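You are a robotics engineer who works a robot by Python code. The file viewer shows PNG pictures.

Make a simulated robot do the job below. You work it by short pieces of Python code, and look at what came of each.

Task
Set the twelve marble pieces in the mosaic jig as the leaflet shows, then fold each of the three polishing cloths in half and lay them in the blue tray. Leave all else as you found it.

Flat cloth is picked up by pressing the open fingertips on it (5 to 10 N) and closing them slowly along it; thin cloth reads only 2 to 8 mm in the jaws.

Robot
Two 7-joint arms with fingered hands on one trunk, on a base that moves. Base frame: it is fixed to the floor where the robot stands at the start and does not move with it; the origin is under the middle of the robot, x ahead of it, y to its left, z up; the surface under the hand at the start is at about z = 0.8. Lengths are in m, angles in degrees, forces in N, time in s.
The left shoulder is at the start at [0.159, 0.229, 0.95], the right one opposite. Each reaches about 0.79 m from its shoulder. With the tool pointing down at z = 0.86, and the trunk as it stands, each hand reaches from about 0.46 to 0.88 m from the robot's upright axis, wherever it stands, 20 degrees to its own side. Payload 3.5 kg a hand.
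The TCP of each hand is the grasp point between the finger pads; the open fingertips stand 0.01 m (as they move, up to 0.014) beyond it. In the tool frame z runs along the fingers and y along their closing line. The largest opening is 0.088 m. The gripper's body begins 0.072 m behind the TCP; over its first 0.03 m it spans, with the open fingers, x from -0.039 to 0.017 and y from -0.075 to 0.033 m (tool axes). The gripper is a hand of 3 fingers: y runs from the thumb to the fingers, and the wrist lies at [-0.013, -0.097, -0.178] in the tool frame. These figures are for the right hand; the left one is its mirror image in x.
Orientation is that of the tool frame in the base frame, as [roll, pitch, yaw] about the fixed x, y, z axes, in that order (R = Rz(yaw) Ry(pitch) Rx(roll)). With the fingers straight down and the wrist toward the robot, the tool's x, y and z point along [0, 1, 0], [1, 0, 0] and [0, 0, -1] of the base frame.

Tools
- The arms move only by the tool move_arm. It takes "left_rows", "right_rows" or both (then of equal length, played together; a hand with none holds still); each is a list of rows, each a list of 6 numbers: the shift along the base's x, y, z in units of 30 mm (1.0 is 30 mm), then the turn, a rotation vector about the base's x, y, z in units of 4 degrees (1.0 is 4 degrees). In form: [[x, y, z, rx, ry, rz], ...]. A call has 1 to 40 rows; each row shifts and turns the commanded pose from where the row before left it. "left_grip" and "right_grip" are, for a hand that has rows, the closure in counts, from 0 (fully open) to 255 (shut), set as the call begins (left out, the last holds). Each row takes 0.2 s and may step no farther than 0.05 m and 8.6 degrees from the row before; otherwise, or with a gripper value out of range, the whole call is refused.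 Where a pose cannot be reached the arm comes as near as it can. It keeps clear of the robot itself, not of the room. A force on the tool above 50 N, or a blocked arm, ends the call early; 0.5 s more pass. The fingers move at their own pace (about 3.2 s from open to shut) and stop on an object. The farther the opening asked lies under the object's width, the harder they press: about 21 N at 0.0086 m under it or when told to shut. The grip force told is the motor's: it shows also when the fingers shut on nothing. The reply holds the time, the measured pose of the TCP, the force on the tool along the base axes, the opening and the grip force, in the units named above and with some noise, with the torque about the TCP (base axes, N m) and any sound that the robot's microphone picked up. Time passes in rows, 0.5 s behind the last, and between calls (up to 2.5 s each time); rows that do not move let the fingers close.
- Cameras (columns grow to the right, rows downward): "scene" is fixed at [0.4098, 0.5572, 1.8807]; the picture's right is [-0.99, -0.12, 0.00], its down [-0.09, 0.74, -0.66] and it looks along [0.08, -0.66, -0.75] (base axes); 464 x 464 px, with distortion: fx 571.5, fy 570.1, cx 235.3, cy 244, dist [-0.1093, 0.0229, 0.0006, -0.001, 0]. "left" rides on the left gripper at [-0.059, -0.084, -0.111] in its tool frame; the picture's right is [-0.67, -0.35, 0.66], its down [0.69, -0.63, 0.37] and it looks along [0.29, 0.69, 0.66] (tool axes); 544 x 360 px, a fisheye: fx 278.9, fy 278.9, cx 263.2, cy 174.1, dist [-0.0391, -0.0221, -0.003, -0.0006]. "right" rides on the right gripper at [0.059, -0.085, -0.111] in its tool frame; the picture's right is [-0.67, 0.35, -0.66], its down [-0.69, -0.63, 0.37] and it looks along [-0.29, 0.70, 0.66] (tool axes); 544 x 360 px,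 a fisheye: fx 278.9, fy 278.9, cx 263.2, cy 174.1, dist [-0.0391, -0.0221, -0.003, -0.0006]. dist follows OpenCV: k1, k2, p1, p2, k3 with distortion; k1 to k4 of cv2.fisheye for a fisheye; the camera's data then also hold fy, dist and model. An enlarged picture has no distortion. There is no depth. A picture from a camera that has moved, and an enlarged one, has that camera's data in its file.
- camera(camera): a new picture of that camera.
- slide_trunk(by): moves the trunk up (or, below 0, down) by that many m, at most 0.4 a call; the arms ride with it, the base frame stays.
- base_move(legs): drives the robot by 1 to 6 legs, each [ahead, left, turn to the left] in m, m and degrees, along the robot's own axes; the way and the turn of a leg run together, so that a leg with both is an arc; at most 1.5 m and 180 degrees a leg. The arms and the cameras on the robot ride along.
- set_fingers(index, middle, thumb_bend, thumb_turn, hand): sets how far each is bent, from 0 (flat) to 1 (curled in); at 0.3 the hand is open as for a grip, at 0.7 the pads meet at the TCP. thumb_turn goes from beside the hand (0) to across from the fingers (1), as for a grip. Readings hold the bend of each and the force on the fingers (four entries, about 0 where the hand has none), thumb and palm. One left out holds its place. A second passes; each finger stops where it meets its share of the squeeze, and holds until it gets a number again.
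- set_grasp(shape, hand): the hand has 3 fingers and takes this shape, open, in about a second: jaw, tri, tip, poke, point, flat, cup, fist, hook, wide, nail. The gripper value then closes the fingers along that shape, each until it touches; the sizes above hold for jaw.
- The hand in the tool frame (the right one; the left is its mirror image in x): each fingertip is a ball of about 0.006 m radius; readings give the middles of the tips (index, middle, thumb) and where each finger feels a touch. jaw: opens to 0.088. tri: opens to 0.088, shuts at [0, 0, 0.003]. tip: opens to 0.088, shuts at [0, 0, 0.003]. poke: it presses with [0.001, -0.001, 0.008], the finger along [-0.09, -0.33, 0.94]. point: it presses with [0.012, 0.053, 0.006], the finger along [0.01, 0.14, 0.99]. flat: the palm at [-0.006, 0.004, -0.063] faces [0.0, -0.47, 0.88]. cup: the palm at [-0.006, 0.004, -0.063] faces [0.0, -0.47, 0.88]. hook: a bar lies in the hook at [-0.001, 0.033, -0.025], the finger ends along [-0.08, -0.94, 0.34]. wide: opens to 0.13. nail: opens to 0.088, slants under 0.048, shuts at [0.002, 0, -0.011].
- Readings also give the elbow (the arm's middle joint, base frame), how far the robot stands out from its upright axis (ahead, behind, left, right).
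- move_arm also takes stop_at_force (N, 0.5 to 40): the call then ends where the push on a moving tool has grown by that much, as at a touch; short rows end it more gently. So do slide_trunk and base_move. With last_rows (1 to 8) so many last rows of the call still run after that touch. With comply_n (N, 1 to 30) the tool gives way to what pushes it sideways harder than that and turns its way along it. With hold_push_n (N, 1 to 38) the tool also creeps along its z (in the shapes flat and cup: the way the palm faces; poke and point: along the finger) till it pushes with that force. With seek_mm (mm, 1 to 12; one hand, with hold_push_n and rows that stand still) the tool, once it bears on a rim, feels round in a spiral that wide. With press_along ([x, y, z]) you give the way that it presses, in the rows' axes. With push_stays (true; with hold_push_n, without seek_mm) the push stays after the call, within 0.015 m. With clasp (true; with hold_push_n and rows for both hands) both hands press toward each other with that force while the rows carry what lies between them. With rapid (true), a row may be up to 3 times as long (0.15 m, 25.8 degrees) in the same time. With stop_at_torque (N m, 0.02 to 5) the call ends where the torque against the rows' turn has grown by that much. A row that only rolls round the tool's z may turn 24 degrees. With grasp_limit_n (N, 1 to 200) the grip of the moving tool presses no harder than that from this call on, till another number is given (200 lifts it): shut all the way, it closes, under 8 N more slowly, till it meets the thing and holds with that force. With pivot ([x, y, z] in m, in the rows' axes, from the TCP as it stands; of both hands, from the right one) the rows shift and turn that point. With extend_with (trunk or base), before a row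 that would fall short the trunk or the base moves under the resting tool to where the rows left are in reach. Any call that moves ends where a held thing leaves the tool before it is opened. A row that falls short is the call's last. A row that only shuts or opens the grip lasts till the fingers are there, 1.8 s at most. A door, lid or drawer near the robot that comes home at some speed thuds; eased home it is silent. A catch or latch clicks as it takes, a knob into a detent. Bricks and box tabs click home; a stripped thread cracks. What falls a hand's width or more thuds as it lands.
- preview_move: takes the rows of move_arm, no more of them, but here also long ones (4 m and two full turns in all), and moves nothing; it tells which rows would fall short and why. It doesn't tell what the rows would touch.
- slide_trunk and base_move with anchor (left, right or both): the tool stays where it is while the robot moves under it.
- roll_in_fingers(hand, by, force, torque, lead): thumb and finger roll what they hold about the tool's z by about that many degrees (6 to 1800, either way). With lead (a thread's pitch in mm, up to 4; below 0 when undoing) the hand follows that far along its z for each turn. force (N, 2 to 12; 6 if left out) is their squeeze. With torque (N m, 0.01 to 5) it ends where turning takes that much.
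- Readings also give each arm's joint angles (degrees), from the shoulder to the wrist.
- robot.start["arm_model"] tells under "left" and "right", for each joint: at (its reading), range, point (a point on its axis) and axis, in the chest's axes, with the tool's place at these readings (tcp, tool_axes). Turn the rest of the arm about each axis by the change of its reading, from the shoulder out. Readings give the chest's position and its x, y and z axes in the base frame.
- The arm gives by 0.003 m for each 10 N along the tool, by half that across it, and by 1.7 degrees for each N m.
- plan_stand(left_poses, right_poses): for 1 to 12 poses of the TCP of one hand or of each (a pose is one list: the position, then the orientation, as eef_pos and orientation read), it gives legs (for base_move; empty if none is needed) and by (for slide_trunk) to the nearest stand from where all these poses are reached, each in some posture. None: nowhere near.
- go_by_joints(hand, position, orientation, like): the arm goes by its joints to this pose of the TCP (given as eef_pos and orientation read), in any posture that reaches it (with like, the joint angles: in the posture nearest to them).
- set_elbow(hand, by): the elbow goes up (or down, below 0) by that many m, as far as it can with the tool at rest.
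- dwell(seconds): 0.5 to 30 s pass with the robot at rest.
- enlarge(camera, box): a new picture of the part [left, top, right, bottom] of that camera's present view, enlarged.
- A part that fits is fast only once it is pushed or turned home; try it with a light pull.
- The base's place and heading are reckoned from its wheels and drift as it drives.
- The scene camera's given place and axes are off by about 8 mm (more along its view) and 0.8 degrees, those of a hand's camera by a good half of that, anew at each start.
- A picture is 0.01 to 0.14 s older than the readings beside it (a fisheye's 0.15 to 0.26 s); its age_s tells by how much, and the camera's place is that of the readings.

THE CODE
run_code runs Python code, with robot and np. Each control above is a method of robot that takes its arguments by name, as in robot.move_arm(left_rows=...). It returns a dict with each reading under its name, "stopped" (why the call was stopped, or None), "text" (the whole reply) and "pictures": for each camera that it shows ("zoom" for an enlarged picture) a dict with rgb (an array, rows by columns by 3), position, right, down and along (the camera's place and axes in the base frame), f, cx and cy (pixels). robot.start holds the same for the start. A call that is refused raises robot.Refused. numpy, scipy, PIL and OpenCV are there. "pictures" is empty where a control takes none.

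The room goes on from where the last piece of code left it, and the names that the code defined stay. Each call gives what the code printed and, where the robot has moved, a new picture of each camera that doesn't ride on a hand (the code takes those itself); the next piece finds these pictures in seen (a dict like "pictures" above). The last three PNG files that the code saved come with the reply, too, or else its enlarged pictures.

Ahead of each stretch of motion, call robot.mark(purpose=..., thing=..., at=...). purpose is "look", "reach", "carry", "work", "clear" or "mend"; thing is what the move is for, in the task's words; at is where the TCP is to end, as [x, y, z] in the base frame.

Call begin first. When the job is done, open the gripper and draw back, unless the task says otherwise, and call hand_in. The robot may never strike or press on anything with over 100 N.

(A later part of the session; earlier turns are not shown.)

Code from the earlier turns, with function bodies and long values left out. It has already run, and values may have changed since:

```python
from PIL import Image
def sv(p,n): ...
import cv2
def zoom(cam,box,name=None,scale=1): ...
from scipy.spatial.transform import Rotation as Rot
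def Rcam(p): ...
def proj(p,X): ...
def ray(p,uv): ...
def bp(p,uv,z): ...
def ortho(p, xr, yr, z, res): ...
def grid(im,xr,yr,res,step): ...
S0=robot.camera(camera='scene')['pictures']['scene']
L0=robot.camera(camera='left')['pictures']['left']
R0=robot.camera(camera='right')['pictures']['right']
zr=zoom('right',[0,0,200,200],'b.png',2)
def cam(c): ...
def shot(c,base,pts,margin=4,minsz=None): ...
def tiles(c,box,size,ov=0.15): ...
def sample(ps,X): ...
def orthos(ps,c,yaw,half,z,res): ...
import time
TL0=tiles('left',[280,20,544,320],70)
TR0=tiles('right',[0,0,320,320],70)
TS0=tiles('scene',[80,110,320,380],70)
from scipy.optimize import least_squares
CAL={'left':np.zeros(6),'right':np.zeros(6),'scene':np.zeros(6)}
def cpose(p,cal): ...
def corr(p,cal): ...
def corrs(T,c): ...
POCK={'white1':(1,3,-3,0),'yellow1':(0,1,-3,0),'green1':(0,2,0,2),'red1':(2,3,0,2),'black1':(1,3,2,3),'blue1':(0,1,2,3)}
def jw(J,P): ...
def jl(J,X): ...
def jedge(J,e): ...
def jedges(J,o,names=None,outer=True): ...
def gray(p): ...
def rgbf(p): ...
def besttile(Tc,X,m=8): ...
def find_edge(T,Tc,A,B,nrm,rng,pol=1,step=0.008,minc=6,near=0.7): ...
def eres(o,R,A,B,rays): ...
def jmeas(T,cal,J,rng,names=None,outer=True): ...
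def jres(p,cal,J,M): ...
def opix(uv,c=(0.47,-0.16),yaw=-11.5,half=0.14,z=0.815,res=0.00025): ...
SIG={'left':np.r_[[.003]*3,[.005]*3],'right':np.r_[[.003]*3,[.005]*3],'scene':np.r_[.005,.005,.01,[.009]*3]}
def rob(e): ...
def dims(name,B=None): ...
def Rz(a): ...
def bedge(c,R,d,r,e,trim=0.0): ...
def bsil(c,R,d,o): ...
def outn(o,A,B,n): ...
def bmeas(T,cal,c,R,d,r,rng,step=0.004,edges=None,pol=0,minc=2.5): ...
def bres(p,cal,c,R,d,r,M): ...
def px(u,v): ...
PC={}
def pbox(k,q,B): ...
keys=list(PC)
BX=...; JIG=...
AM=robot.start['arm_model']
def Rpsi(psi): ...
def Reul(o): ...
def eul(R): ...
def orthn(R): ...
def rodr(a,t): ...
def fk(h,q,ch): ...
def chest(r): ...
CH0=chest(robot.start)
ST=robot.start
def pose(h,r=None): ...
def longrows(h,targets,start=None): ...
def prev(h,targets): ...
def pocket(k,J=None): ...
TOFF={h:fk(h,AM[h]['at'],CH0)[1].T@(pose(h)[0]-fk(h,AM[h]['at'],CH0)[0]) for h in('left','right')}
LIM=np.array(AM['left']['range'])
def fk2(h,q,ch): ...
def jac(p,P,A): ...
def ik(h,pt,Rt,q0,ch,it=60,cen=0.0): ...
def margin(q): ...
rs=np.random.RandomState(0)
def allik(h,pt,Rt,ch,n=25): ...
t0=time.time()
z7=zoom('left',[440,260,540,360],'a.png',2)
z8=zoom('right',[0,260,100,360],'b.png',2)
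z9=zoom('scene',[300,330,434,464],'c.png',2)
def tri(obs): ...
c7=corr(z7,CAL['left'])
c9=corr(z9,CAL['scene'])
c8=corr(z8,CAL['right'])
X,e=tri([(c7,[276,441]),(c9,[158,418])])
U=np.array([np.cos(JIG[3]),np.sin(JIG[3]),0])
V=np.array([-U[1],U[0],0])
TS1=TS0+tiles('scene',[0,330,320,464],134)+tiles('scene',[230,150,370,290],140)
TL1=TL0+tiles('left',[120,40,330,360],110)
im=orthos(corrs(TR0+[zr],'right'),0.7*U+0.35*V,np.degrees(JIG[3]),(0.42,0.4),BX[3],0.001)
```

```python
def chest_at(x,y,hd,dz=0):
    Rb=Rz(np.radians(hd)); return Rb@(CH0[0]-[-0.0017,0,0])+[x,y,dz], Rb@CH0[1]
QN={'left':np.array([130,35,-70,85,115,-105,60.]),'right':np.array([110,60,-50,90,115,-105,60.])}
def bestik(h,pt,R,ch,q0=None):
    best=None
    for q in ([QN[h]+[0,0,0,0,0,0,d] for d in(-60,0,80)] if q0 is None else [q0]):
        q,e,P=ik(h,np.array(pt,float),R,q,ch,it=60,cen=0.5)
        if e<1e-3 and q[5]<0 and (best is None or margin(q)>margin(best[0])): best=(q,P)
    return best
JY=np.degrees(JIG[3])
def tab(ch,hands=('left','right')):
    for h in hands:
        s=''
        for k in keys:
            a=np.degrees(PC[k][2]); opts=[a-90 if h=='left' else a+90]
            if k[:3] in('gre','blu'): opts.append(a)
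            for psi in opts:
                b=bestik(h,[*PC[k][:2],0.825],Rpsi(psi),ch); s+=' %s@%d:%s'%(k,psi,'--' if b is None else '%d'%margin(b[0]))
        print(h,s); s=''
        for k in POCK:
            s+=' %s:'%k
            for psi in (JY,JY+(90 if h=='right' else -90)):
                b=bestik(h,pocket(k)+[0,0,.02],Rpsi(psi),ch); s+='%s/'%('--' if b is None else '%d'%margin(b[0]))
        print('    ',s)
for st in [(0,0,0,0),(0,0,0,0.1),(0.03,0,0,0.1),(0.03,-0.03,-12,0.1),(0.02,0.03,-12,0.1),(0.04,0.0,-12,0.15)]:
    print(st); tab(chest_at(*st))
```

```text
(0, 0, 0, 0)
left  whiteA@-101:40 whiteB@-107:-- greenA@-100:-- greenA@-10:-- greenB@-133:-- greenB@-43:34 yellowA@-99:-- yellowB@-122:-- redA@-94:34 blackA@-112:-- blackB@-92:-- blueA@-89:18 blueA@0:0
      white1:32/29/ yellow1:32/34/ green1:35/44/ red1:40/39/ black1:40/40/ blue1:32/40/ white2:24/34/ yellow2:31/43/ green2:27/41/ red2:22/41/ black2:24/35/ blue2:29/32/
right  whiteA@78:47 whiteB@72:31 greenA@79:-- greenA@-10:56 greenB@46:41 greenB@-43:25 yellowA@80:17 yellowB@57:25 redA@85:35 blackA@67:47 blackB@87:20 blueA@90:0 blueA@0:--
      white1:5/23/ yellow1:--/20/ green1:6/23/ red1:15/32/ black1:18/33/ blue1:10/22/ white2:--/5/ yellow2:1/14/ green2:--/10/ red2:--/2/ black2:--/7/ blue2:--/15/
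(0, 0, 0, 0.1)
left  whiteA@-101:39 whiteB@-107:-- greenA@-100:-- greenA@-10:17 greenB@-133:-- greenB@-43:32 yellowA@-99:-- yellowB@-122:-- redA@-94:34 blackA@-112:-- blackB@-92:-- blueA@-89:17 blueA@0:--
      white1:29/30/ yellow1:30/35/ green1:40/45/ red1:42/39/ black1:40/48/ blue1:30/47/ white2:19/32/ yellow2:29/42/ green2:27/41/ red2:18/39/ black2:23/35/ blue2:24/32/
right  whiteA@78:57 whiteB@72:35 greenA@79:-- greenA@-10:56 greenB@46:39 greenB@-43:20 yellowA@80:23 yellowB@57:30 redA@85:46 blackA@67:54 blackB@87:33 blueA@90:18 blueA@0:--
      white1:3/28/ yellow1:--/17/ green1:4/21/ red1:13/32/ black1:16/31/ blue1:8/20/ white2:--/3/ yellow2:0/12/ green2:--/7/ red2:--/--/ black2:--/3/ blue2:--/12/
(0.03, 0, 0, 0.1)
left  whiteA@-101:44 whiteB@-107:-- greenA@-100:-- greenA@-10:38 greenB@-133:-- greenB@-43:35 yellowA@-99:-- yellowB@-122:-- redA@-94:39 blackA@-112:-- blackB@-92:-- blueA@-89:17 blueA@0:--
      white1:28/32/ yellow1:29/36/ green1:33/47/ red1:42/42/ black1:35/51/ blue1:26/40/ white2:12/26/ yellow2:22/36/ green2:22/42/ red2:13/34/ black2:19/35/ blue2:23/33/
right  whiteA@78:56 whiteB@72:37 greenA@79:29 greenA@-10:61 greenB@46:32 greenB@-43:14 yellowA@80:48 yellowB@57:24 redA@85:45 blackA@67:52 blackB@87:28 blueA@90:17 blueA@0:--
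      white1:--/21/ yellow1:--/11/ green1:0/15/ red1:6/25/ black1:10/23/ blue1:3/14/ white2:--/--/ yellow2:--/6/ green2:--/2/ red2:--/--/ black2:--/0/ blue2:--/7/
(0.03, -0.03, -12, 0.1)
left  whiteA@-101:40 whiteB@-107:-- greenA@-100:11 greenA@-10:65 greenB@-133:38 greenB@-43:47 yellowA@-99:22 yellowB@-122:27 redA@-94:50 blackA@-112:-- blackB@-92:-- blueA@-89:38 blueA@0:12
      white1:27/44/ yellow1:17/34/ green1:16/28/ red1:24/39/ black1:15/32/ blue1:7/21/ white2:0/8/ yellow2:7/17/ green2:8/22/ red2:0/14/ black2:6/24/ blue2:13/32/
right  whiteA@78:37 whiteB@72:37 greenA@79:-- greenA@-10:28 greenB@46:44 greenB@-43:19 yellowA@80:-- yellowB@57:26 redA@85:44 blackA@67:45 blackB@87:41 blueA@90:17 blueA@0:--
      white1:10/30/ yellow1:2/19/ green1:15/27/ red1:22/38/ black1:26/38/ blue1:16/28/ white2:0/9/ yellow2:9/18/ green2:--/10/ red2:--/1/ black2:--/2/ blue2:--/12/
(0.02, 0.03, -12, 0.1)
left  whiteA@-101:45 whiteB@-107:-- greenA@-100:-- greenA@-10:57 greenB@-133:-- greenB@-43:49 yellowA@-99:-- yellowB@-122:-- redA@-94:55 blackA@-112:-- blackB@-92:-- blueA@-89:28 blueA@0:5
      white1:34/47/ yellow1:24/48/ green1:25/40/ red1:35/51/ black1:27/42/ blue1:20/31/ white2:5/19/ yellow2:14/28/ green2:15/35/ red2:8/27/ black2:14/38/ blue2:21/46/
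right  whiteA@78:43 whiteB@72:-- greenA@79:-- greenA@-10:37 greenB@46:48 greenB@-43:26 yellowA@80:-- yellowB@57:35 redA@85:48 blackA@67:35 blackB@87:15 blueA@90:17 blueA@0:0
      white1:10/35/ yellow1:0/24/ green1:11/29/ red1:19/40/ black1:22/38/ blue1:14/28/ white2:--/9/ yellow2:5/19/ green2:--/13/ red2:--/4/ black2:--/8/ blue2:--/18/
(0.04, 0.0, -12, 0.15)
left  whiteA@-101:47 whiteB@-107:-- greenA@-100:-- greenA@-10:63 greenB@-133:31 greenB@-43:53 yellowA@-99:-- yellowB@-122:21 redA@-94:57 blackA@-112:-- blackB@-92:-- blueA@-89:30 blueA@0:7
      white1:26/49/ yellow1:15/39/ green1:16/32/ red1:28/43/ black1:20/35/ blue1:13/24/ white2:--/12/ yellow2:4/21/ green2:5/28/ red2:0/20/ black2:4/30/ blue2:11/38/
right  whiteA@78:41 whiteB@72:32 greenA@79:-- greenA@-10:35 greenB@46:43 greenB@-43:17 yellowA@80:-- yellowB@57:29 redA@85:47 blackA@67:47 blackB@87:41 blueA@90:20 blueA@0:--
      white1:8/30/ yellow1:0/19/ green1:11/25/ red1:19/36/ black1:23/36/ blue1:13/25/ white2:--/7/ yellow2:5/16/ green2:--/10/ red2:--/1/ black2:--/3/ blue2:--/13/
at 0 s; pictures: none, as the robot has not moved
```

```python
W_T={}
for h in('left','right'):
    p,R,P,_=fk2(h,AM[h]['at'],CH0); W_T[h]=R.T@(P[5]-p)
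print(W_T)
for e in (25,35,45,130,135,138,144):
    q=np.array(AM['right']['at']);q[3]=e;P=fk2('right',q,CH0)[2];print(e,np.linalg.norm(P[5]-P[1]).round(3),end='; ')
def prox(h,pt,psi,ch):
    w=np.array(pt)+Rpsi(psi)@W_T[h]; sg=1 if h=='left' else -1
    wl=ch[1].T@(w-ch[0]); d=np.linalg.norm(wl-np.array([0.04,sg*0.23,0.03]))
    return min((0.575-d)*1.5,d-0.205)
def jobs(ch):
    out={}
    for col in('white','green','yellow','red','black','blue'):
        def one(pc,pk):
            if pc not in PC: return (1,None)
            a=np.degrees(PC[pc][2]); O=[]
            for h in('left','right'):
                s=-90 if h=='left' else 90
                opts={'white':[(a+s,JY)],'green':[(a,JY),(a+s,JY)],'yellow':[(a+s,JY)],'red':[(a+s,JY),(a,JY+s)],'black':[(a,JY)],'blue':[(a,JY),(a+s,JY),(a,JY+s),(a+s,JY+s)]}[col]
                for p1,p2 in opts: O.append((min(prox(h,[*PC[pc][:2],.825],p1,ch),prox(h,pocket(pk)+[0,0,.02],p2,ch)),(pc,pk,h,round(p1),round(p2))))
            return max(O)
        A=[one(col+'A',col+'1'),one(col+'B',col+'2')];B=[one(col+'A',col+'2'),one(col+'B',col+'1')]
        out[col]=max(A,B,key=lambda z:min(z[0][0],z[1][0]))
    return out
res=[]
for x in np.arange(-0.06,0.11,0.02):
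  for y in np.arange(-0.2,0.16,0.025):
    for hd in(-24,-18,-12,-6,0,6,12):
        o=jobs(chest_at(x,y,hd,0.05)); res.append((min(min(v[0][0],v[1][0]) for v in o.values()),x,y,hd,o))
res.sort(key=lambda r:-r[0])
print()
for r in res[:12]: print(np.round(r[:4],3))
for r in res[:2]:
    for k,v in r[4].items(): print(k,[(round(a,3),b) for a,b in v])
for k,v in jobs(CH0).items(): print(k,[(round(a,3),b) for a,b in v])
```

```text
{'left': array([ 0.01378545, -0.10114203, -0.18108085]), 'right': array([-0.01165335, -0.1008851 , -0.1813295 ])}
25 0.586; 35 0.577; 45 0.564; 130 0.301; 135 0.278; 138 0.265; 144 0.237; 
[ 0.076  0.06  -0.15   6.   ]
[ 0.072  0.08  -0.175 12.   ]
[ 0.07  0.08 -0.15  6.  ]
[ 0.068  0.08  -0.125  0.   ]
[  0.063   0.08   -0.075 -12.   ]
[ 0.062  0.1   -0.1   -6.   ]
[ 0.062  0.1   -0.125  0.   ]
[ 0.061  0.1   -0.175 12.   ]
[ 0.061  0.1   -0.15   6.   ]
[  0.06    0.1    -0.075 -12.   ]
[  0.06   0.1   -0.05 -18.  ]
[ 0.058  0.06  -0.175  6.   ]
white [(np.float64(0.093), ('whiteA', 'white1', 'left', -102, -12)), (np.float64(0.076), ('whiteB', 'white2', 'right', 73, -12))]
green [(np.float64(0.089), ('greenA', 'green1', 'left', -10, -12)), (np.float64(0.079), ('greenB', 'green2', 'left', -43, -12))]
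yellow [(np.float64(0.077), ('yellowA', 'yellow2', 'right', 81, -12)), (np.float64(0.083), ('yellowB', 'yellow1', 'left', -122, -12))]
red [(np.float64(0.203), ('redA', 'red1', 'left', -4, -102)), (1, None)]
black [(np.float64(0.095), ('blackA', 'black2', 'left', -22, -12)), (np.float64(0.136), ('blackB', 'black1', 'right', -2, -12))]
blue [(np.float64(0.158), ('blueA', 'blue2', 'left', 1, -102)), (1, None)]
white [(np.float64(0.084), ('whiteA', 'white1', 'left', -102, -12)), (np.float64(0.073), ('whiteB', 'white2', 'right', 73, -12))]
green [(np.float64(0.085), ('greenA', 'green1', 'left', -10, -12)), (np.float64(0.072), ('greenB', 'green2', 'left', -43, -12))]
yellow [(np.float64(0.073), ('yellowA', 'yellow2', 'right', 81, -12)), (np.float64(0.089), ('yellowB', 'yellow1', 'left', -122, -12))]
red [(np.float64(0.204), ('redA', 'red1', 'left', -4, -102)), (1, None)]
black [(np.float64(0.087), ('blackA', 'black2', 'left', -22, -12)), (np.float64(0.105), ('blackB', 'black1', 'right', -2, -12))]
blue [(np.float64(0.155), ('blueA', 'blue2', 'left', 1, -102)), (1, None)]
white [(np.float64(0.068), ('whiteA', 'white1', 'right', 78, -12)), (np.float64(-0.02), ('whiteB', 'white2', 'right', 73, -12))]
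green [(np.float64(0.035), ('greenA', 'green1', 'right', -10, -12)), (np.float64(0.045), ('greenB', 'green2', 'left', -43, -12))]
yellow [(np.float64(-0.037), ('yellowA', 'yellow1', 'right', 81, -12)), (np.float64(0.049), ('yellowB', 'yellow2', 'right', 58, -12))]
red [(np.float64(0.186), ('redA', 'red1', 'right', -4, 78)), (1, None)]
black [(np.float64(0.123), ('blackA', 'black1', 'right', -22, -12)), (np.float64(-0.047), ('blackB', 'black2', 'right', -2, -12))]
blue [(np.float64(0.129), ('blueA', 'blue1', 'right', 91, 78)), (1, None)]
at 0 s; pictures: none, as the robot has not moved
```

```python
def prox(h,pt,psi,ch):
    w=np.array(pt)+Rpsi(psi)@W_T[h]; sg=1 if h=='left' else -1
    wl=ch[1].T@(w-ch[0]); d=np.linalg.norm(wl-np.array([0.045,sg*0.23,0.03]))
    return min((0.58-d)*1.0,d-0.255)
res=[]
for x in np.arange(-0.06,0.11,0.02):
  for y in np.arange(-0.25,0.16,0.025):
    for hd in(-24,-18,-12,-6,0,6,12):
        o=jobs(chest_at(x,y,hd,0.05)); res.append((min(min(v[0][0],v[1][0]) for v in o.values()),x,y,hd,o))
res.sort(key=lambda r:-r[0])
for r in res[:14]:
    ch=chest_at(*r[1:4],0.05); s=''
    for k,v in r[4].items():
        for a,b in v:
            if b is None: continue
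            pc,pk,h,p1,p2=b; b1=bestik(h,[*PC[pc][:2],.825],Rpsi(p1),ch); b2=bestik(h,pocket(pk)+[0,0,.02],Rpsi(p2),ch)
            s+=' %s>%s %s %d>%d (%s,%s);'%(pc,pk[-1],h[0],p1,p2,*['-' if z is None else round(margin(z[0])) for z in(b1,b2)])
    print(np.round(r[:4],3),s)
```

```text
[ 0.031  0.04  -0.15   6.   ]  whiteA>1 l -102>-12 (31,30); whiteB>2 r 73>-12 (35,-); greenA>1 l -10>-12 (56,15); greenB>2 l -43>-12 (50,12); yellowA>2 r 81>-12 (54,1); yellowB>1 l -122>-12 (22,22); redA>1 l -4>-102 (43,38); blackA>2 l -22>-12 (45,15); blackB>1 r -2>-12 (28,13); blueA>2 l 1>-102 (13,32);
[ 0.026  0.04  -0.175 12.   ]  whiteA>1 l -102>-12 (33,33); whiteB>2 r 73>-12 (35,-); greenA>1 r -10>-12 (57,2); greenB>2 l -43>-12 (49,13); yellowA>2 r 81>-12 (53,0); yellowB>1 l -122>-12 (18,24); redA>1 l -4>-102 (49,37); blackA>2 l -22>-12 (38,16); blackB>1 r -2>-12 (23,9); blueA>1 l 1>-102 (15,33);
[ 0.025  0.06  -0.15   6.   ]  whiteA>1 l -102>-12 (30,27); whiteB>2 r 73>-12 (34,-); greenA>1 l -10>-12 (60,11); greenB>2 l -43>-12 (45,10); yellowA>2 r 81>-12 (53,0); yellowB>1 l -122>-12 (24,19); redA>1 l -4>-102 (38,39); blackA>2 l -22>-12 (48,11); blackB>1 r -2>-12 (23,10); blueA>2 l 1>-102 (11,28);
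[ 0.025  0.04  -0.2   12.   ]  whiteA>1 l -102>-12 (30,28); whiteB>2 r 73>-12 (37,-); greenA>1 r -10>-12 (53,3); greenB>2 l -43>-12 (52,9); yellowA>2 r 81>-12 (55,0); yellowB>1 l -122>-12 (22,19); redA>1 l -4>-102 (46,35); blackA>2 l -22>-12 (42,11); blackB>1 r -2>-12 (24,11); blueA>1 l 1>-102 (14,30);
[ 0.025  0.06  -0.125  0.   ]  whiteA>1 l -102>-12 (30,25); whiteB>2 r 73>-12 (35,-); greenA>1 r -10>-12 (45,7); greenB>2 l -43>-12 (41,9); yellowA>2 r 81>-12 (53,1); yellowB>1 l -122>-12 (28,18); redA>1 l -4>-102 (34,36); blackA>2 l -22>-12 (54,8); blackB>1 r -2>-12 (29,14); blueA>2 l 1>-102 (9,25);
[ 0.025  0.06  -0.175 12.   ]  whiteA>1 l -102>-12 (30,29); whiteB>2 r 73>-12 (34,-); greenA>1 l -10>-12 (51,14); greenB>2 l -43>-12 (50,11); yellowA>2 r 81>-12 (52,0); yellowB>1 l -122>-12 (20,21); redA>1 l -4>-102 (44,37); blackA>2 l -22>-12 (41,14); blackB>1 r -2>-12 (19,7); blueA>2 l 1>-102 (12,31);
[ 0.021  0.02  -0.15   6.   ]  whiteA>1 l -102>-12 (33,34); whiteB>2 r 73>-12 (37,0); greenA>1 l -10>-12 (53,18); greenB>2 l -43>-12 (53,15); yellowA>2 r 81>-12 (49,3); yellowB>1 l -122>-12 (21,25); redA>1 l -4>-102 (48,38); blackA>2 l -22>-12 (42,17); blackB>1 r -2>-12 (33,16); blueA>2 l 1>-102 (16,36);
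[  0.021   0.06   -0.075 -12.   ]  whiteA>1 l -102>-12 (31,22); whiteB>2 r 73>-12 (38,1); greenA>2 l -10>-12 (51,5); greenB>1 r 47>-12 (36,16); yellowA>1 l -99>-12 (46,14); yellowB>2 r 58>-12 (16,9); redA>1 r -4>78 (51,33); blackA>1 r -22>-12 (54,23); blackB>2 l -2>-12 (42,3); blueA>2 l 1>-102 (7,20);
[ 0.02   0.08  -0.175 12.   ]  whiteA>1 l -102>-12 (29,26); whiteB>2 r 73>-12 (34,-); greenA>1 l -10>-12 (55,11); greenB>2 l -43>-12 (45,8); yellowA>2 r 81>-12 (51,-); yellowB>1 l -122>-12 (21,18); redA>1 l -4>-102 (39,38); blackA>2 l -22>-12 (43,11); blackB>1 r -2>-12 (14,4); blueA>2 l 1>-102 (10,27);
[ 0.02   0.02  -0.225 12.   ]  whiteA>1 r 78>-12 (53,7); whiteB>2 r 73>-12 (40,0); greenA>1 l -10>-12 (49,16); greenB>2 l -43>-12 (54,8); yellowA>2 r 81>-12 (53,4); yellowB>1 l -122>-12 (24,19); redA>1 l -4>-102 (50,32); blackA>2 l -22>-12 (43,9); blackB>1 r -2>-12 (30,15); blueA>1 l 1>-102 (15,27);
[ 0.019  0.04  -0.125  0.   ]  whiteA>1 l -102>-12 (30,28); whiteB>2 r 73>-12 (36,0); greenA>1 l -10>-12 (64,12); greenB>2 l -43>-12 (45,11); yellowA>2 r 81>-12 (48,4); yellowB>1 l -122>-12 (27,20); redA>1 l -4>-102 (38,40); blackA>2 l -22>-12 (52,11); blackB>1 r -2>-12 (34,17); blueA>2 l 1>-102 (12,29);
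[ 0.018  0.08  -0.15   6.   ]  whiteA>1 l -102>-12 (29,24); whiteB>2 r 73>-12 (34,-); greenA>1 l -10>-12 (61,8); greenB>2 l -43>-12 (40,8); yellowA>2 r 81>-12 (52,-); yellowB>1 l -122>-12 (25,17); redA>1 l -4>-102 (34,37); blackA>1 r -22>-12 (33,7); blackB>2 l -2>-12 (26,8); blueA>2 l 1>-102 (8,24);
[ 0.018  0.04  -0.175  6.   ]  whiteA>1 l -102>-12 (28,26); whiteB>2 r 73>-12 (37,0); greenA>1 l -10>-12 (60,11); greenB>2 l -43>-12 (46,7); yellowA>2 r 81>-12 (55,2); yellowB>1 l -122>-12 (27,17); redA>1 l -4>-102 (41,36); blackA>1 r -22>-12 (40,14); blackB>2 l -2>-12 (28,10); blueA>1 l 1>-102 (11,29);
[ 0.017  0.08  -0.125  0.   ]  whiteA>1 l -102>-12 (30,23); whiteB>2 r 73>-12 (34,-); greenA>1 r -10>-12 (48,3); greenB>2 l -43>-12 (36,7); yellowA>2 r 81>-12 (52,0); yellowB>1 l -122>-12 (29,16); redA>1 l -4>-102 (29,32); blackA>1 r -22>-12 (38,10); blackB>2 l -2>-12 (32,4); blueA>2 l 1>-102 (7,22);
at 0 s; pictures: none, as the robot has not moved
```

```python
def tipsw(h,r=None):
    r=r or ST; p,R=pose(h,r); return p+np.array(r[h+'_fingertips'])@R.T
def drawballs(p,X,sc=1,rad=0.006):
    im=cv2.resize(p['rgb'],None,fx=sc,fy=sc,interpolation=cv2.INTER_CUBIC)
    for x in X:
        v=x-p['position'];v/=np.linalg.norm(v);a=np.cross(v,[0.3,0.5,0.8]);a/=np.linalg.norm(a);b=np.cross(v,a);t=np.linspace(0,6.3,40)
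        uv=(proj(p,x+rad*(np.cos(t)[:,None]*a+np.sin(t)[:,None]*b))+.5)*sc-.5
        cv2.polylines(im,[np.round(uv*8).astype(np.int32)],True,(255,0,0),1,cv2.LINE_AA,3)
    return im
def fit_w(im,w=500): return cv2.resize(im,(w,w),interpolation=cv2.INTER_AREA)
def cube(x,r): return [np.array(x)+r*np.array([a,b,c]) for a in(-1,1) for b in(-1,1) for c in(-1,1)]
for h,B0,n in(('left',L0,'a'),('right',R0,'b')):
    X=tipsw(h); row=[]
    for c,B in((h,B0),('scene',S0)):
        ims=[]
        for P in(X[:2].mean(0),X[2]):
            p=corr(shot(c,corr(B,CAL[c]),cube(P,0.014)),CAL[c]); ims.append(fit_w(drawballs(p,X,2)))
        row.append(np.hstack(ims))
    Image.fromarray(np.vstack(row)).save(n+'.png')
```

```text
at 0 s; pictures: a.png, b.png
```

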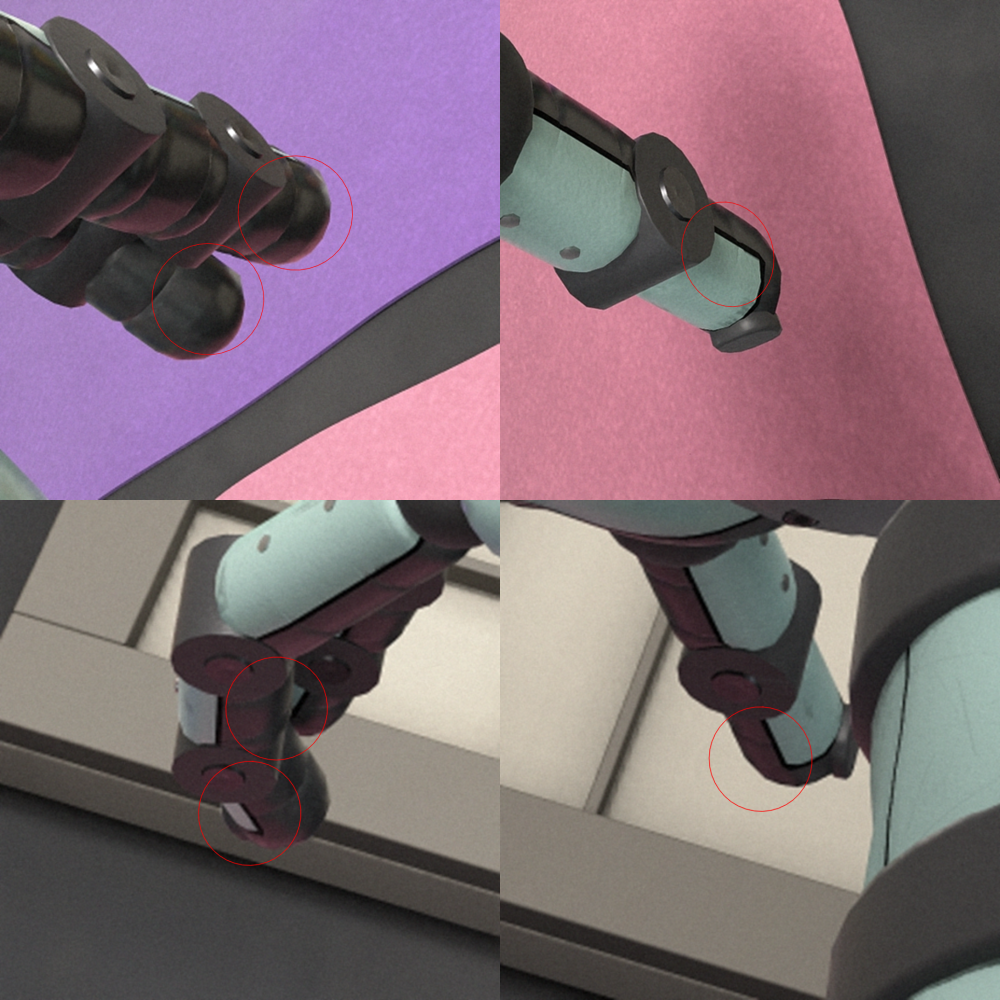

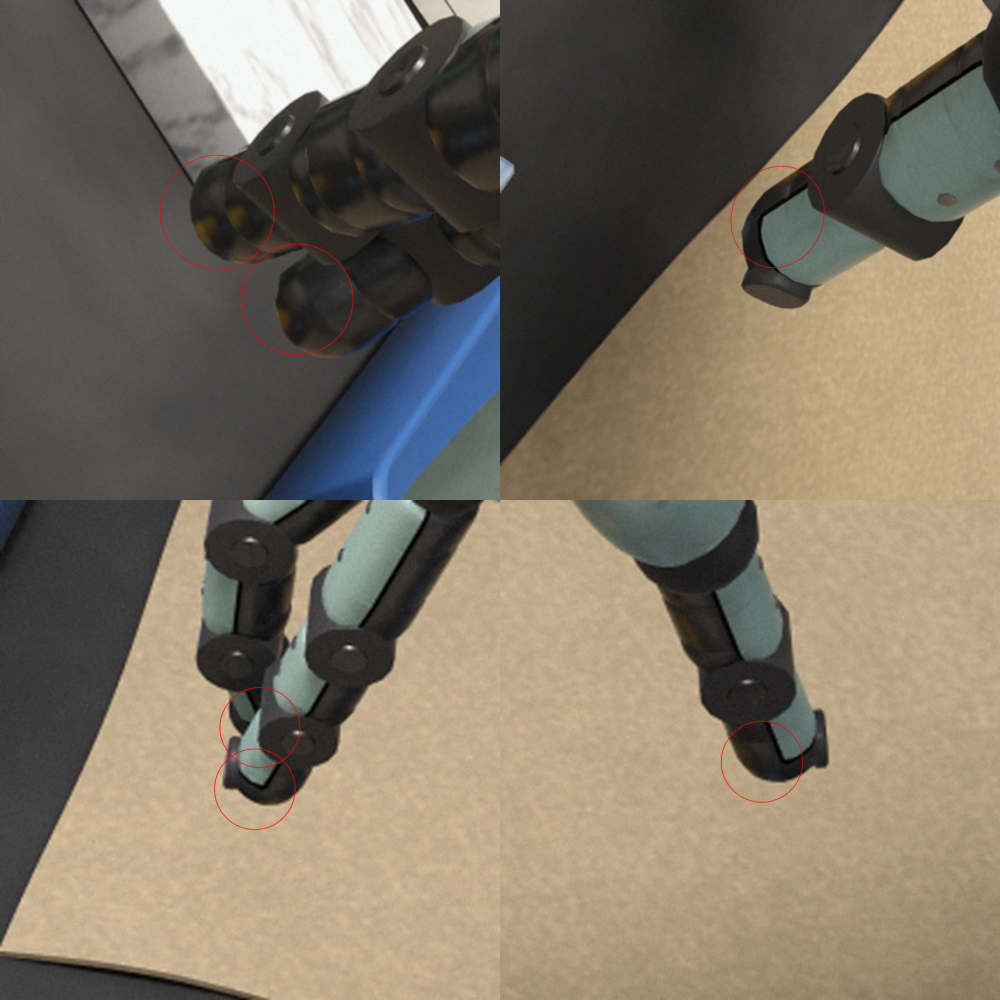

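```python
from scipy.spatial.transform import Slerp
from scipy.interpolate import PchipInterpolator
LOG=[]
def cnt(w): return int(np.clip(round(255*(1-w/0.088)),0,255))
def path(start,wps,v=0.032,w=6.5,ease=2.5,blend=0.03):
    "poses, one per row, through waypoints (pos,R); corners rounded, ends eased"
    P=[np.array(start[0],float)]+[np.array(a[0],float) for a in wps]; Rs=[start[1]]+[a[1] for a in wps]
    vs=[a[2] if len(a)>2 else v for a in wps]
    d=[max(np.linalg.norm(P[i+1]-P[i])/vs[i],np.degrees(Rot.from_matrix(Rs[i+1]@Rs[i].T).magnitude())/w,1e-3) for i in range(len(wps))]
    s=np.r_[0,np.cumsum(d)]; L=s[-1]; e=min(ease,np.sqrt(L*ease)); T=L+e; n=int(np.ceil(T)); t=np.arange(1,n+1)/n*T
    vv=L/(T-e) if T>e else 1
    def S(t):
        if L<e: return L*(3*(t/T)**2-2*(t/T)**3)
        return np.where(t<e,t*t/(2*e),np.where(t>T-e,L-(T-t)**2/(2*e),t-e/2))
    ss=np.clip(S(t),0,L); sl=Slerp(s,Rot.from_matrix(Rs)); P=np.array(P); out=[]
    for x in ss:
        hw=min(x,L-x,0.9) if len(wps)>1 and blend else 0
        xs=np.clip(x+np.linspace(-hw,hw,7),0,L)
        out.append((np.array([np.interp(xs,s,P[:,k]).mean() for k in range(3)]),sl(xs).mean().as_matrix()))
    return out
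def show(r,hs):
    print('t',r['t'],'stopped',r['stopped'],'chest',r['chest position'],r['trunk travel left (down, up)'])
    for h in hs:
        print(' ',h,r[h+'_eef_pos'],r[h+'_orientation'],'F',r[h+'_force'],'w',r[h+'_grip_width'],'gf',r[h+'_gripper_force'],'ff',r[h+'_finger forces'],'\n    q',r[h+'_joint angles'],'tips',r[h+'_fingertips'])
    for k in r:
        if k not in robot.start and k not in('text',): print('  ',k,':',r[k])
def upd(r,hs=(),quiet=False):
    global ST
    ST=r; LOG.append({k:v for k,v in r.items() if k!='pictures'})
    if not quiet: show(r,hs)
    return r
def mkrows(plan,hold=0,**kw):
    R={h:longrows(h,path(pose(h),w,**kw)) for h,w in plan.items()}
    n=max(len(v) for v in R.values())+hold
    return {h+'_rows':v+[[0]*6]*(n-len(v)) for h,v in R.items()}
def go(plan,grip={},hold=0,check=True,pk={},quiet=False,**kw):
    rows=mkrows(plan,hold,**pk)
    if check:
        t=robot.preview_move(**rows)['text']
        if 'fall short' in t: print('NOT MOVED',t); return None
    return upd(robot.move_arm(**rows,**{h+'_grip':g for h,g in grip.items()},**kw),list(plan),quiet)
a=np.degrees(PC['whiteA'][2])-90; tgt=[*PC['whiteA'][:2],0.875]
plan={'left':[(tgt,Rpsi(a))]}
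rows=mkrows(plan); print(len(rows['left_rows'])); print(robot.preview_move(**rows)['text'])
print(prev('left',[(tgt,Rpsi(a)),([*tgt[:2],0.825],Rpsi(a)),(tgt,Rpsi(a)),(pocket('white2')+[0,0,.05],Rpsi(JY)),(pocket('white2')+[0,0,.02],Rpsi(JY))])['text'])
robot.mark(purpose='reach',thing='white marble piece',at=[float(x) for x in tgt[:2]]+[0.825])
r=go(plan,{'left':cnt(0.069)})
p=cam('left'); sv(p,'a.png'); print(p['position'],p['along'])
```

```text
19
every row is in reach
left fingertips at the last pose, as now bent (base frame): [[0.652, -0.083, 0.875], [0.665, -0.087, 0.874], [0.677, 0.013, 0.876]]
every row is in reach
left fingertips at the last pose, as now bent (base frame): [[0.464, -0.118, 0.837], [0.468, -0.105, 0.836], [0.368, -0.093, 0.838]]
t 4.8 stopped None chest [0.1052, -0.0012, 0.9357] [-0.041, 0.413]
  left [0.6672, -0.0353, 0.8768] [179.9, -0.1, -12.1] F [0.4, 0.4, -0.7] w 0.0673 gf 0.0 ff [0.0, 0.1, 0.1, 0.1, 0.0, 0.0] 
    q [117.5, 24.8, -45.6, 40.7, 138.3, -112.1, -20.8] tips [[-0.0041, 0.0396, 0.003], [0.0089, 0.0397, 0.0025], [-0.0005, -0.0415, 0.0019]]
   left joints allow a turn about the tool's z of : [10.0, -160.0]
[0.6265 0.059  0.9877] [ 0.1336 -0.7406 -0.6586]
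at 5 s; pictures: scene, a.png
```

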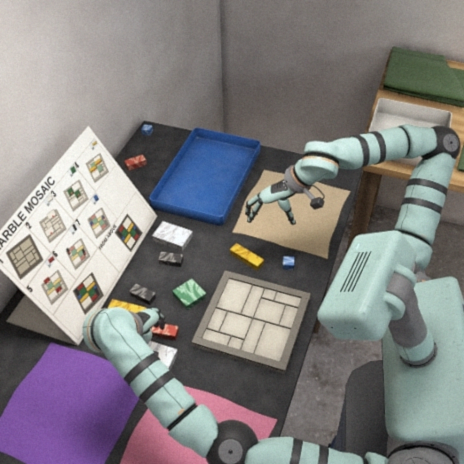

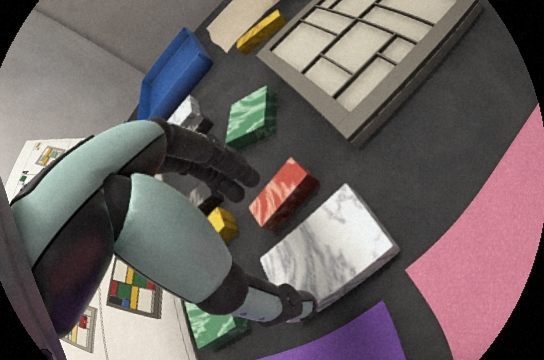

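```python
MNT={}
for h,B in(('left',L0),('right',R0)):
    p,R=pose(h,robot.start); MNT[h]=(R.T@(B['position']-p),Rcam(B)@R); print(h,MNT[h][0].round(4)); print(MNT[h][1].round(4))
r=robot.camera(camera='left'); print(r.keys()); L1=r['pictures']['left']
for h in ['left']:
    p,R=pose(h,r) if 'left_eef_pos' in r else pose(h); print(p,R.T@(L1['position']-p),(Rcam(L1)@R).round(4))
def region_tiles(c,B,pts,size):
    uv=proj(corr(B,CAL[c]),np.array(pts)); uv=uv[(np.abs(uv)<1500).all(1)]
    return tiles(c,[*(uv.min(0)-5),*(uv.max(0)+5)],size)
def jigpts(J=None): 
    J=JIG if J is None else J
    return jw(J,[[a,b,0] for a in np.linspace(-.108,.108,5) for b in np.linspace(-.108,.108,5)])
TL2=tiles('left',[190,0,490,330],85)
S1=cam('scene'); TS2=region_tiles('scene',S1,jigpts(),75)
Image.fromarray(orthos(corrs(TL2,'left'),(0.56,-0.14),JY,0.2,JIG[2],0.0004)).save('a.png')
```

```text
left [-0.06   -0.0852 -0.1112]
[[-0.6692 -0.3495  0.6558]
 [ 0.6864 -0.629   0.3651]
 [ 0.2849  0.6944  0.6608]]
right [ 0.0584 -0.0846 -0.1108]
[[-0.6697  0.3486 -0.6558]
 [-0.6856 -0.6297  0.3654]
 [-0.2855  0.6943  0.6606]]
dict_keys(['stopped', 'text', 'taken', 'pictures'])
[ 0.6672 -0.0353  0.8768] [-0.05936916 -0.08347962 -0.11114966] [[-0.6702 -0.3482  0.6554]
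 [ 0.6854 -0.6292  0.3666]
 [ 0.2847  0.6949  0.6603]]
at 5 s; pictures: a.png
```

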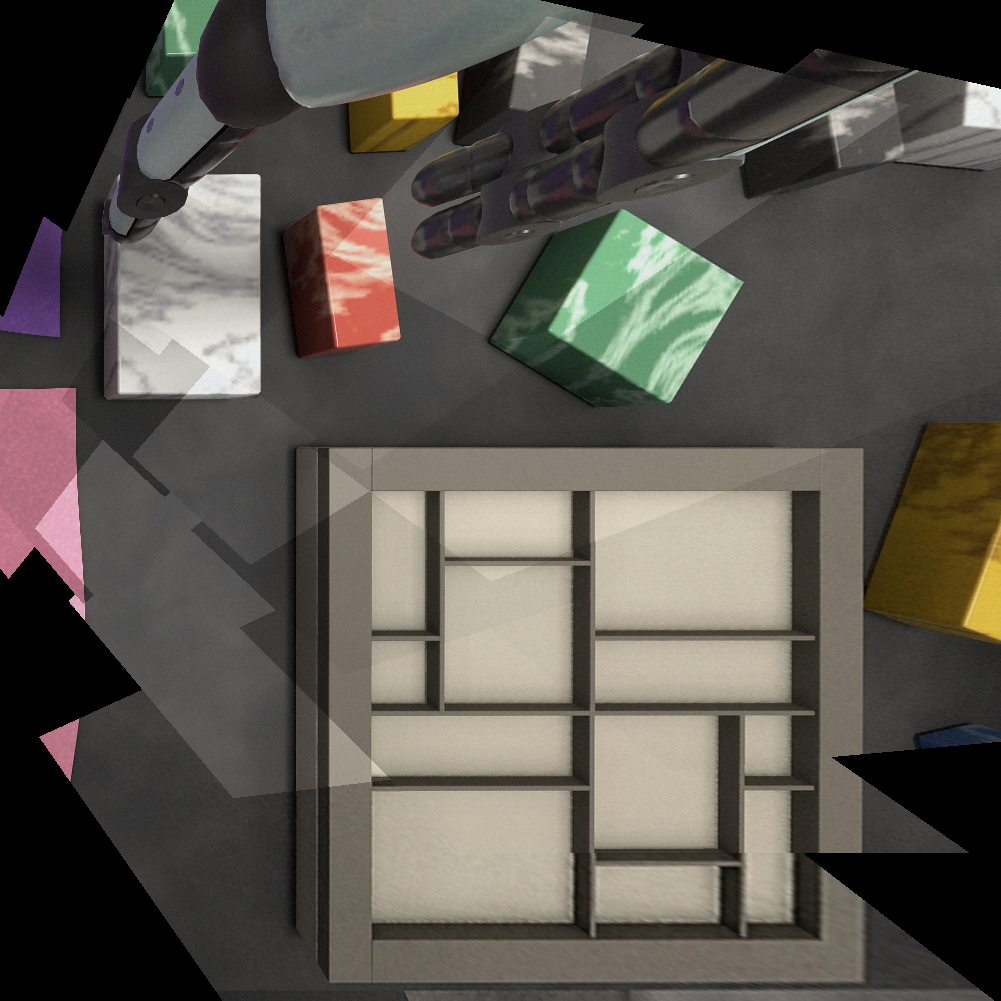

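```python
X=jw(JIG,[[-0.08,-0.06,0],[-0.07,0,0],[-0.06,-0.06,0]])
for i,p in enumerate(TL2):
    uv=proj(p,X); ok=((uv>0)&(uv<544)).all(1)
    print(i,p['f'],p['cx'],p['cy'],ok, p['position'] if i==0 else '')
print(proj(L1,X))
```

```text
0 1250.7 442.3 959.4 [False False False] [0.6265 0.059  0.9877]
1 1577.1 464.1 703.4 [False False False] 
2 1720.9 469.9 334.0 [False False False] 
3 1647.1 468.0 -52.7 [False False False] 
4 1363.2 450.0 -355.3 [False False False] 
5 1227.8 51.1 951.8 [False False False] 
6 1561.0 21.5 701.8 [False False False] 
7 1701.9 13.6 333.8 [False False False] 
8 1632.1 15.9 -52.2 [False False False] 
9 1341.1 40.9 -349.5 [False False False] 
10 985.0 -250.8 879.6 [False False False] 
11 1265.4 -325.9 655.2 [False False False] 
12 1409.7 -361.7 328.9 [False False False] 
13 1319.7 -338.6 -17.6 [False False False] 
14 1108.8 -291.0 -296.3 [False False False] 
15 307.0 -114.6 658.3 [ True  True  True] 
16 751.1 -426.8 556.1 [False False False] 
17 912.3 -516.0 317.9 [False False False] 
18 811.8 -459.2 49.7 [False False False] 
19 584.2 -340.6 -117.3 [False False False] 
[[360.30198902 -25.66580646]
 [386.88050977 -16.24446904]
 [351.60293925 -18.39829471]]
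at 5 s; pictures: none, as the robot has not moved
```

```python
def good(T): return [p for p in T if p['f']>500]
JIG[4:]=[0.03,0.002,0.089,0.106,0.001,0.00555]
class View: pass
def mkview(c,T,jig=True,names=None,pcs=(),rngs=(0.003,0.0015,0.0008),outer=True,verbose=True):
    v=View(); v.c=c; v.T=good(T); v.p=v.T[0]; v.cal=CAL[c].copy(); v.pcs={k:None for k in pcs}
    for rng in rngs:
        v.JM=jmeas(v.T,v.cal,JIG,rng,names,outer) if jig else []
        v.pcs={k:bmeas(v.T,v.cal,*pbox(k,PC[k],BX),rng) for k in pcs}
        sg=0.15 if rng<0.001 else rng*200
        s=least_squares(lambda x:np.r_[vres(v,x,JIG,PC,sg),(x-CAL[c])/np.r_[[.003]*3,[.008]*3]],v.cal,x_scale=1e-3); v.cal=s.x
    if verbose:
        if v.JM: e=jres(v.p,v.cal,JIG,v.JM); print(c,'jig',len(e),np.median(np.abs(e)).round(3),(np.abs(e)<.2).mean().round(2),end=' ')
        for k in pcs:
            e=bres(v.p,v.cal,*pbox(k,PC[k],BX),v.pcs[k])
            if len(e): print(k,len(e),np.median(np.abs(e)).round(2),end=' ')
        print('dcal',((v.cal-CAL[c])*1000).round(1))
    return v
def vres(v,cal,J,P,sg=0.15):
    r=[np.zeros(0)]
    if v.JM: r.append(rob(jres(v.p,cal,J,v.JM)/sg))
    for k,M in v.pcs.items(): r.append(rob(bres(v.p,cal,*pbox(k,P[k],BX),M)/(sg*1.4)))
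    return np.concatenate(r)
PC0={k:v.copy() for k,v in PC.items()}
VW=[mkview('left',TL0,pcs=keys,rngs=(0.0008,)),mkview('right',TR0,pcs=[k for k in keys if k!='greenA'],rngs=(0.0008,)),mkview('scene',TS0,names=['white1'],pcs=keys,rngs=(0.0008,)),
    mkview('scene',TS2),mkview('left',TL2,pcs=['whiteA','redA','greenB'])]
PV=np.r_[[.0005]*3,[.0015]*3]
TIPOBS=[]
def bundle(VW,verbose=True):
    global JIG
    hv=[v for v in VW if v.c!='scene']; cs=['left','right','scene']; n0=5+18; n1=n0+3*len(keys)
    def unpack(x):
        J=JIG.copy();J[:4]=x[:4]; return J,{c:x[5+6*i:11+6*i] for i,c in enumerate(cs)},{k:x[n0+3*j:n0+3*j+3] for j,k in enumerate(keys)},[x[n1+6*i:n1+6*i+6] for i in range(len(hv))]
    def f(x):
        J,C,P,D=unpack(x); BX[3]=x[4]; r=[C[c]/SIG[c] for c in cs]
        for v in VW:
            if v.c=='scene': r.append(vres(v,C['scene'],J,P))
        for v,d in zip(hv,D): r+=[vres(v,C[v.c]+d,J,P),d/PV]
        for c,p,X,ry,sg in TIPOBS:
            o,R=cpose(p,C[c]); Y=R@(X-o); r.append((Y-ry*np.linalg.norm(Y))/sg)
        return np.concatenate(r)
    x0=np.r_[JIG[:4],BX[3],np.concatenate([CAL[c] for c in cs]),np.concatenate([PC0[k] for k in keys]),np.concatenate([v.cal-CAL[v.c] for v in hv])]
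    s=least_squares(f,x0,x_scale=1e-3,max_nfev=12); J,C,P,D=unpack(s.x); JIG=J; BX[3]=s.x[4]
    for c in cs: CAL[c]=C[c].copy()
    for k in keys:
        PC0[k]=P[k].copy()
        if k in PC: PC[k]=P[k].copy()
    for v,d in zip(hv,D): v.cal=CAL[v.c]+d
    sd=np.sqrt(np.diag(np.linalg.inv(s.jac.T@s.jac)))
    if verbose:
        print('JIG',JIG[:3].round(4),np.degrees(JIG[3]).round(2),'table',BX[3].round(4),'sd',(sd[:4]*1000).round(1))
        for i,c in enumerate(cs): print(c,(CAL[c]*1000).round(1),'sd',(sd[5+6*i:11+6*i]*1000).round(1))
        for v,d in zip(hv,D): print('  ',v.c,(d*1000).round(1))
t0=time.time();bundle(VW);print(time.time()-t0,PC['whiteA'])
r=ST
X=tipsw('left'); row=[]
S1=cam('scene')
ims=[]
for c,B,h in(('left',L1,'left'),('right',cam('right'),'right'),('scene',S1,'right')):
    X=tipsw(h); im=[]
    for P in(X[:2].mean(0),X[2]):
        p=corr(shot(c,corr(B,CAL[c]),cube(P,0.012)),CAL[c]); im.append(fit_w(drawballs(p,X,2),400))
    ims.append(np.vstack(im))
Image.fromarray(np.hstack(ims)).save('a.png')
```

```text
left jig 243 0.019 1.0 whiteA 72 0.07 whiteB 41 0.04 greenA 56 0.03 greenB 58 0.04 yellowA 56 0.06 redA 42 0.04 blackA 42 0.05 blackB 42 0.1 dcal [ 0.1  0.1  0.  -0.1  0.1  0.1]
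right jig 230 0.029 1.0 whiteA 65 0.04 whiteB 51 0.04 greenB 58 0.05 yellowA 56 0.06 yellowB 56 0.07 redA 42 0.06 blackA 42 0.09 blackB 42 0.11 blueA 26 0.06 dcal [ 0.  -0.  -0.   0.   0.1 -0. ]
scene jig 73 0.036 0.99 whiteA 72 0.08 whiteB 72 0.03 greenA 57 0.08 greenB 41 0.04 yellowA 56 0.05 yellowB 56 0.04 redA 41 0.04 blackA 38 0.16 blackB 40 0.11 blueA 26 0.11 dcal [ 0.1 -0.1 -0.   0.1  0.1 -0. ]
scene jig 279 0.032 0.99 dcal [-0.7 -0.6 -0.   0.5 -0.5  0.4]
left jig 189 0.042 0.97 whiteA 69 0.05 redA 42 0.07 greenB 58 0.05 dcal [ 0.4 -2.1  3.  -1.1 -1.   1.2]
JIG [ 0.4694 -0.1597  0.8235] -12.02 table 0.8058 sd [0.5 0.5 2.  2.9]
left [-0.6 -1.7  8.7 -8.   4.3 11.8] sd [1.4 0.9 1.4 2.1 1.5 2.1]
right [ 1.  -0.3 -3.3  1.9 -6.3 -1.2] sd [1.5 1.  1.6 2.3 1.8 2.3]
scene [  2.5  -5.4 -12.6   1.6  10.2  -1. ] sd [2.  1.4 1.6 0.3 2.  2.2]
   left [-0.5 -0.3 -0.3  0.2  0.8 -0. ]
   right [ 0.  -0.  -0.1  0.2 -0.6 -0.1]
   left [ 0.5  0.2  0.6 -0.9 -0.4  1.1]
9.246756076812744 [ 0.66972346 -0.03639763 -0.2075041 ]
at 5 s; pictures: a.png
```

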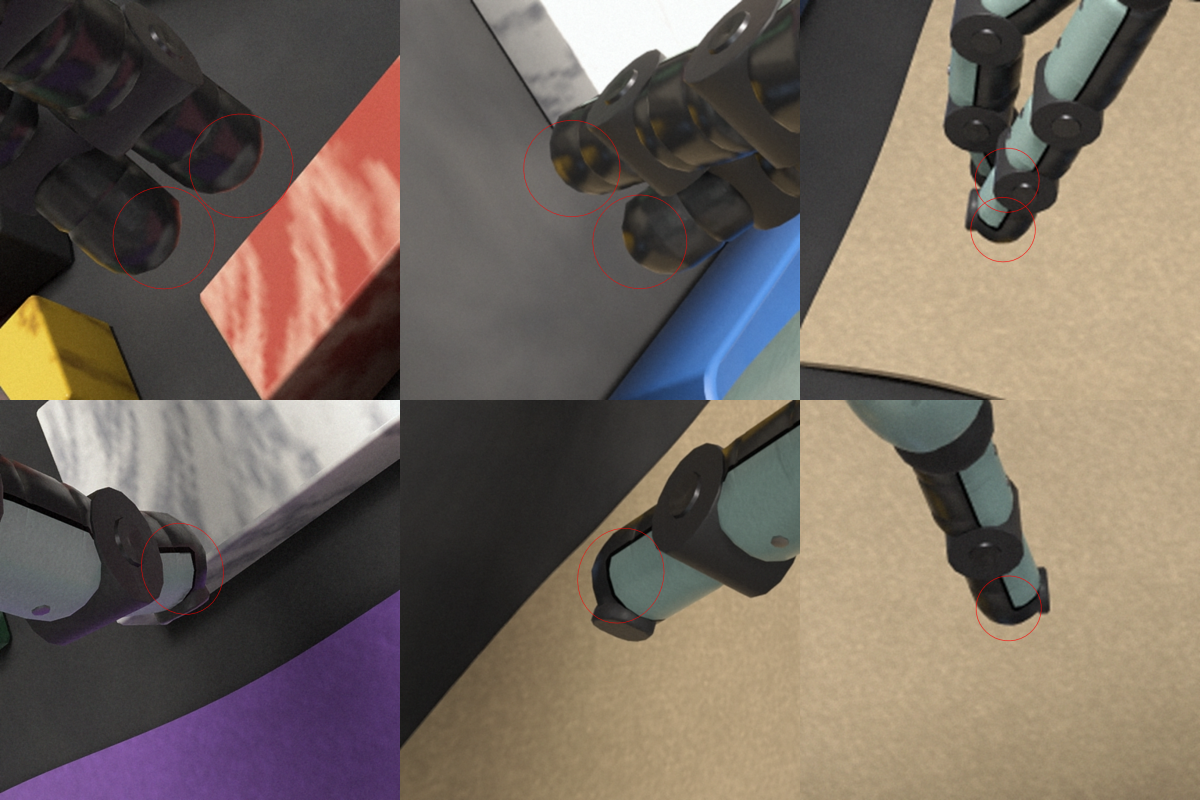

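```python
Mx=np.diag([-1,1,1.]); Rl=MNT['left'][1]; Rr=np.diag([-1,1,1.])@MNT['right'][1]@Mx
Rm=orthn((Rl+Rr+Rcam(L1)@pose('left')[1])/3)
MNT={'left':(np.array([-0.059,-0.0845,-0.111]),Rm),'right':(np.array([0.059,-0.0845,-0.111]),np.diag([-1,1,1.])@Rm@Mx)}
def toolof(h,p):
    R=Rcam(p).T@MNT[h][1]; return np.array(p['position'])-R@MNT[h][0],R
def pose(h,r=None):
    if r is not None: return np.array(r[h+'_eef_pos']),Reul(r[h+'_orientation'])
    return toolof(h,cam(h))
def tipsw(h,r=None):
    p,R=pose(h,r); return p+np.array((r or ST)[h+'_fingertips'])@R.T
print(pose('left')[0],eul(pose('left')[1]))
a=np.degrees(PC['whiteA'][2])-90; R=Rpsi(a)
tgt=np.array([*PC['whiteA'][:2],0.8235])-R@[0.001,-0.0008,0]
r=go({'left':[(tgt,R)]},pk=dict(v=0.018))
print(pose('left')[0]-tgt)
p=cam('left'); sv(p,'a.png')
```

```text
[ 0.66655301 -0.03626973  0.8769675 ] [ 1.79860821e+02 -6.00672318e-02 -1.20882758e+01]
t 6.3 stopped None chest [0.1053, -0.0013, 0.9357] [-0.041, 0.413]
  left [0.669, -0.0366, 0.8229] [179.9, 0.0, -12.1] F [0.2, 0.3, 0.1] w 0.0673 gf 0.1 ff [0.0, 0.0, 0.0, 0.0, 0.0, 0.1] 
    q [111.1, 24.7, -45.5, 45.0, 133.0, -106.7, -24.3] tips [[-0.0041, 0.0396, 0.003], [0.0089, 0.0397, 0.0025], [-0.0005, -0.0415, 0.0019]]
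   left joints allow a turn about the tool's z of : [10.0, -160.0]
[-0.00023526 -0.00059909 -0.00040429]
at 6 s; pictures: scene, a.png
```

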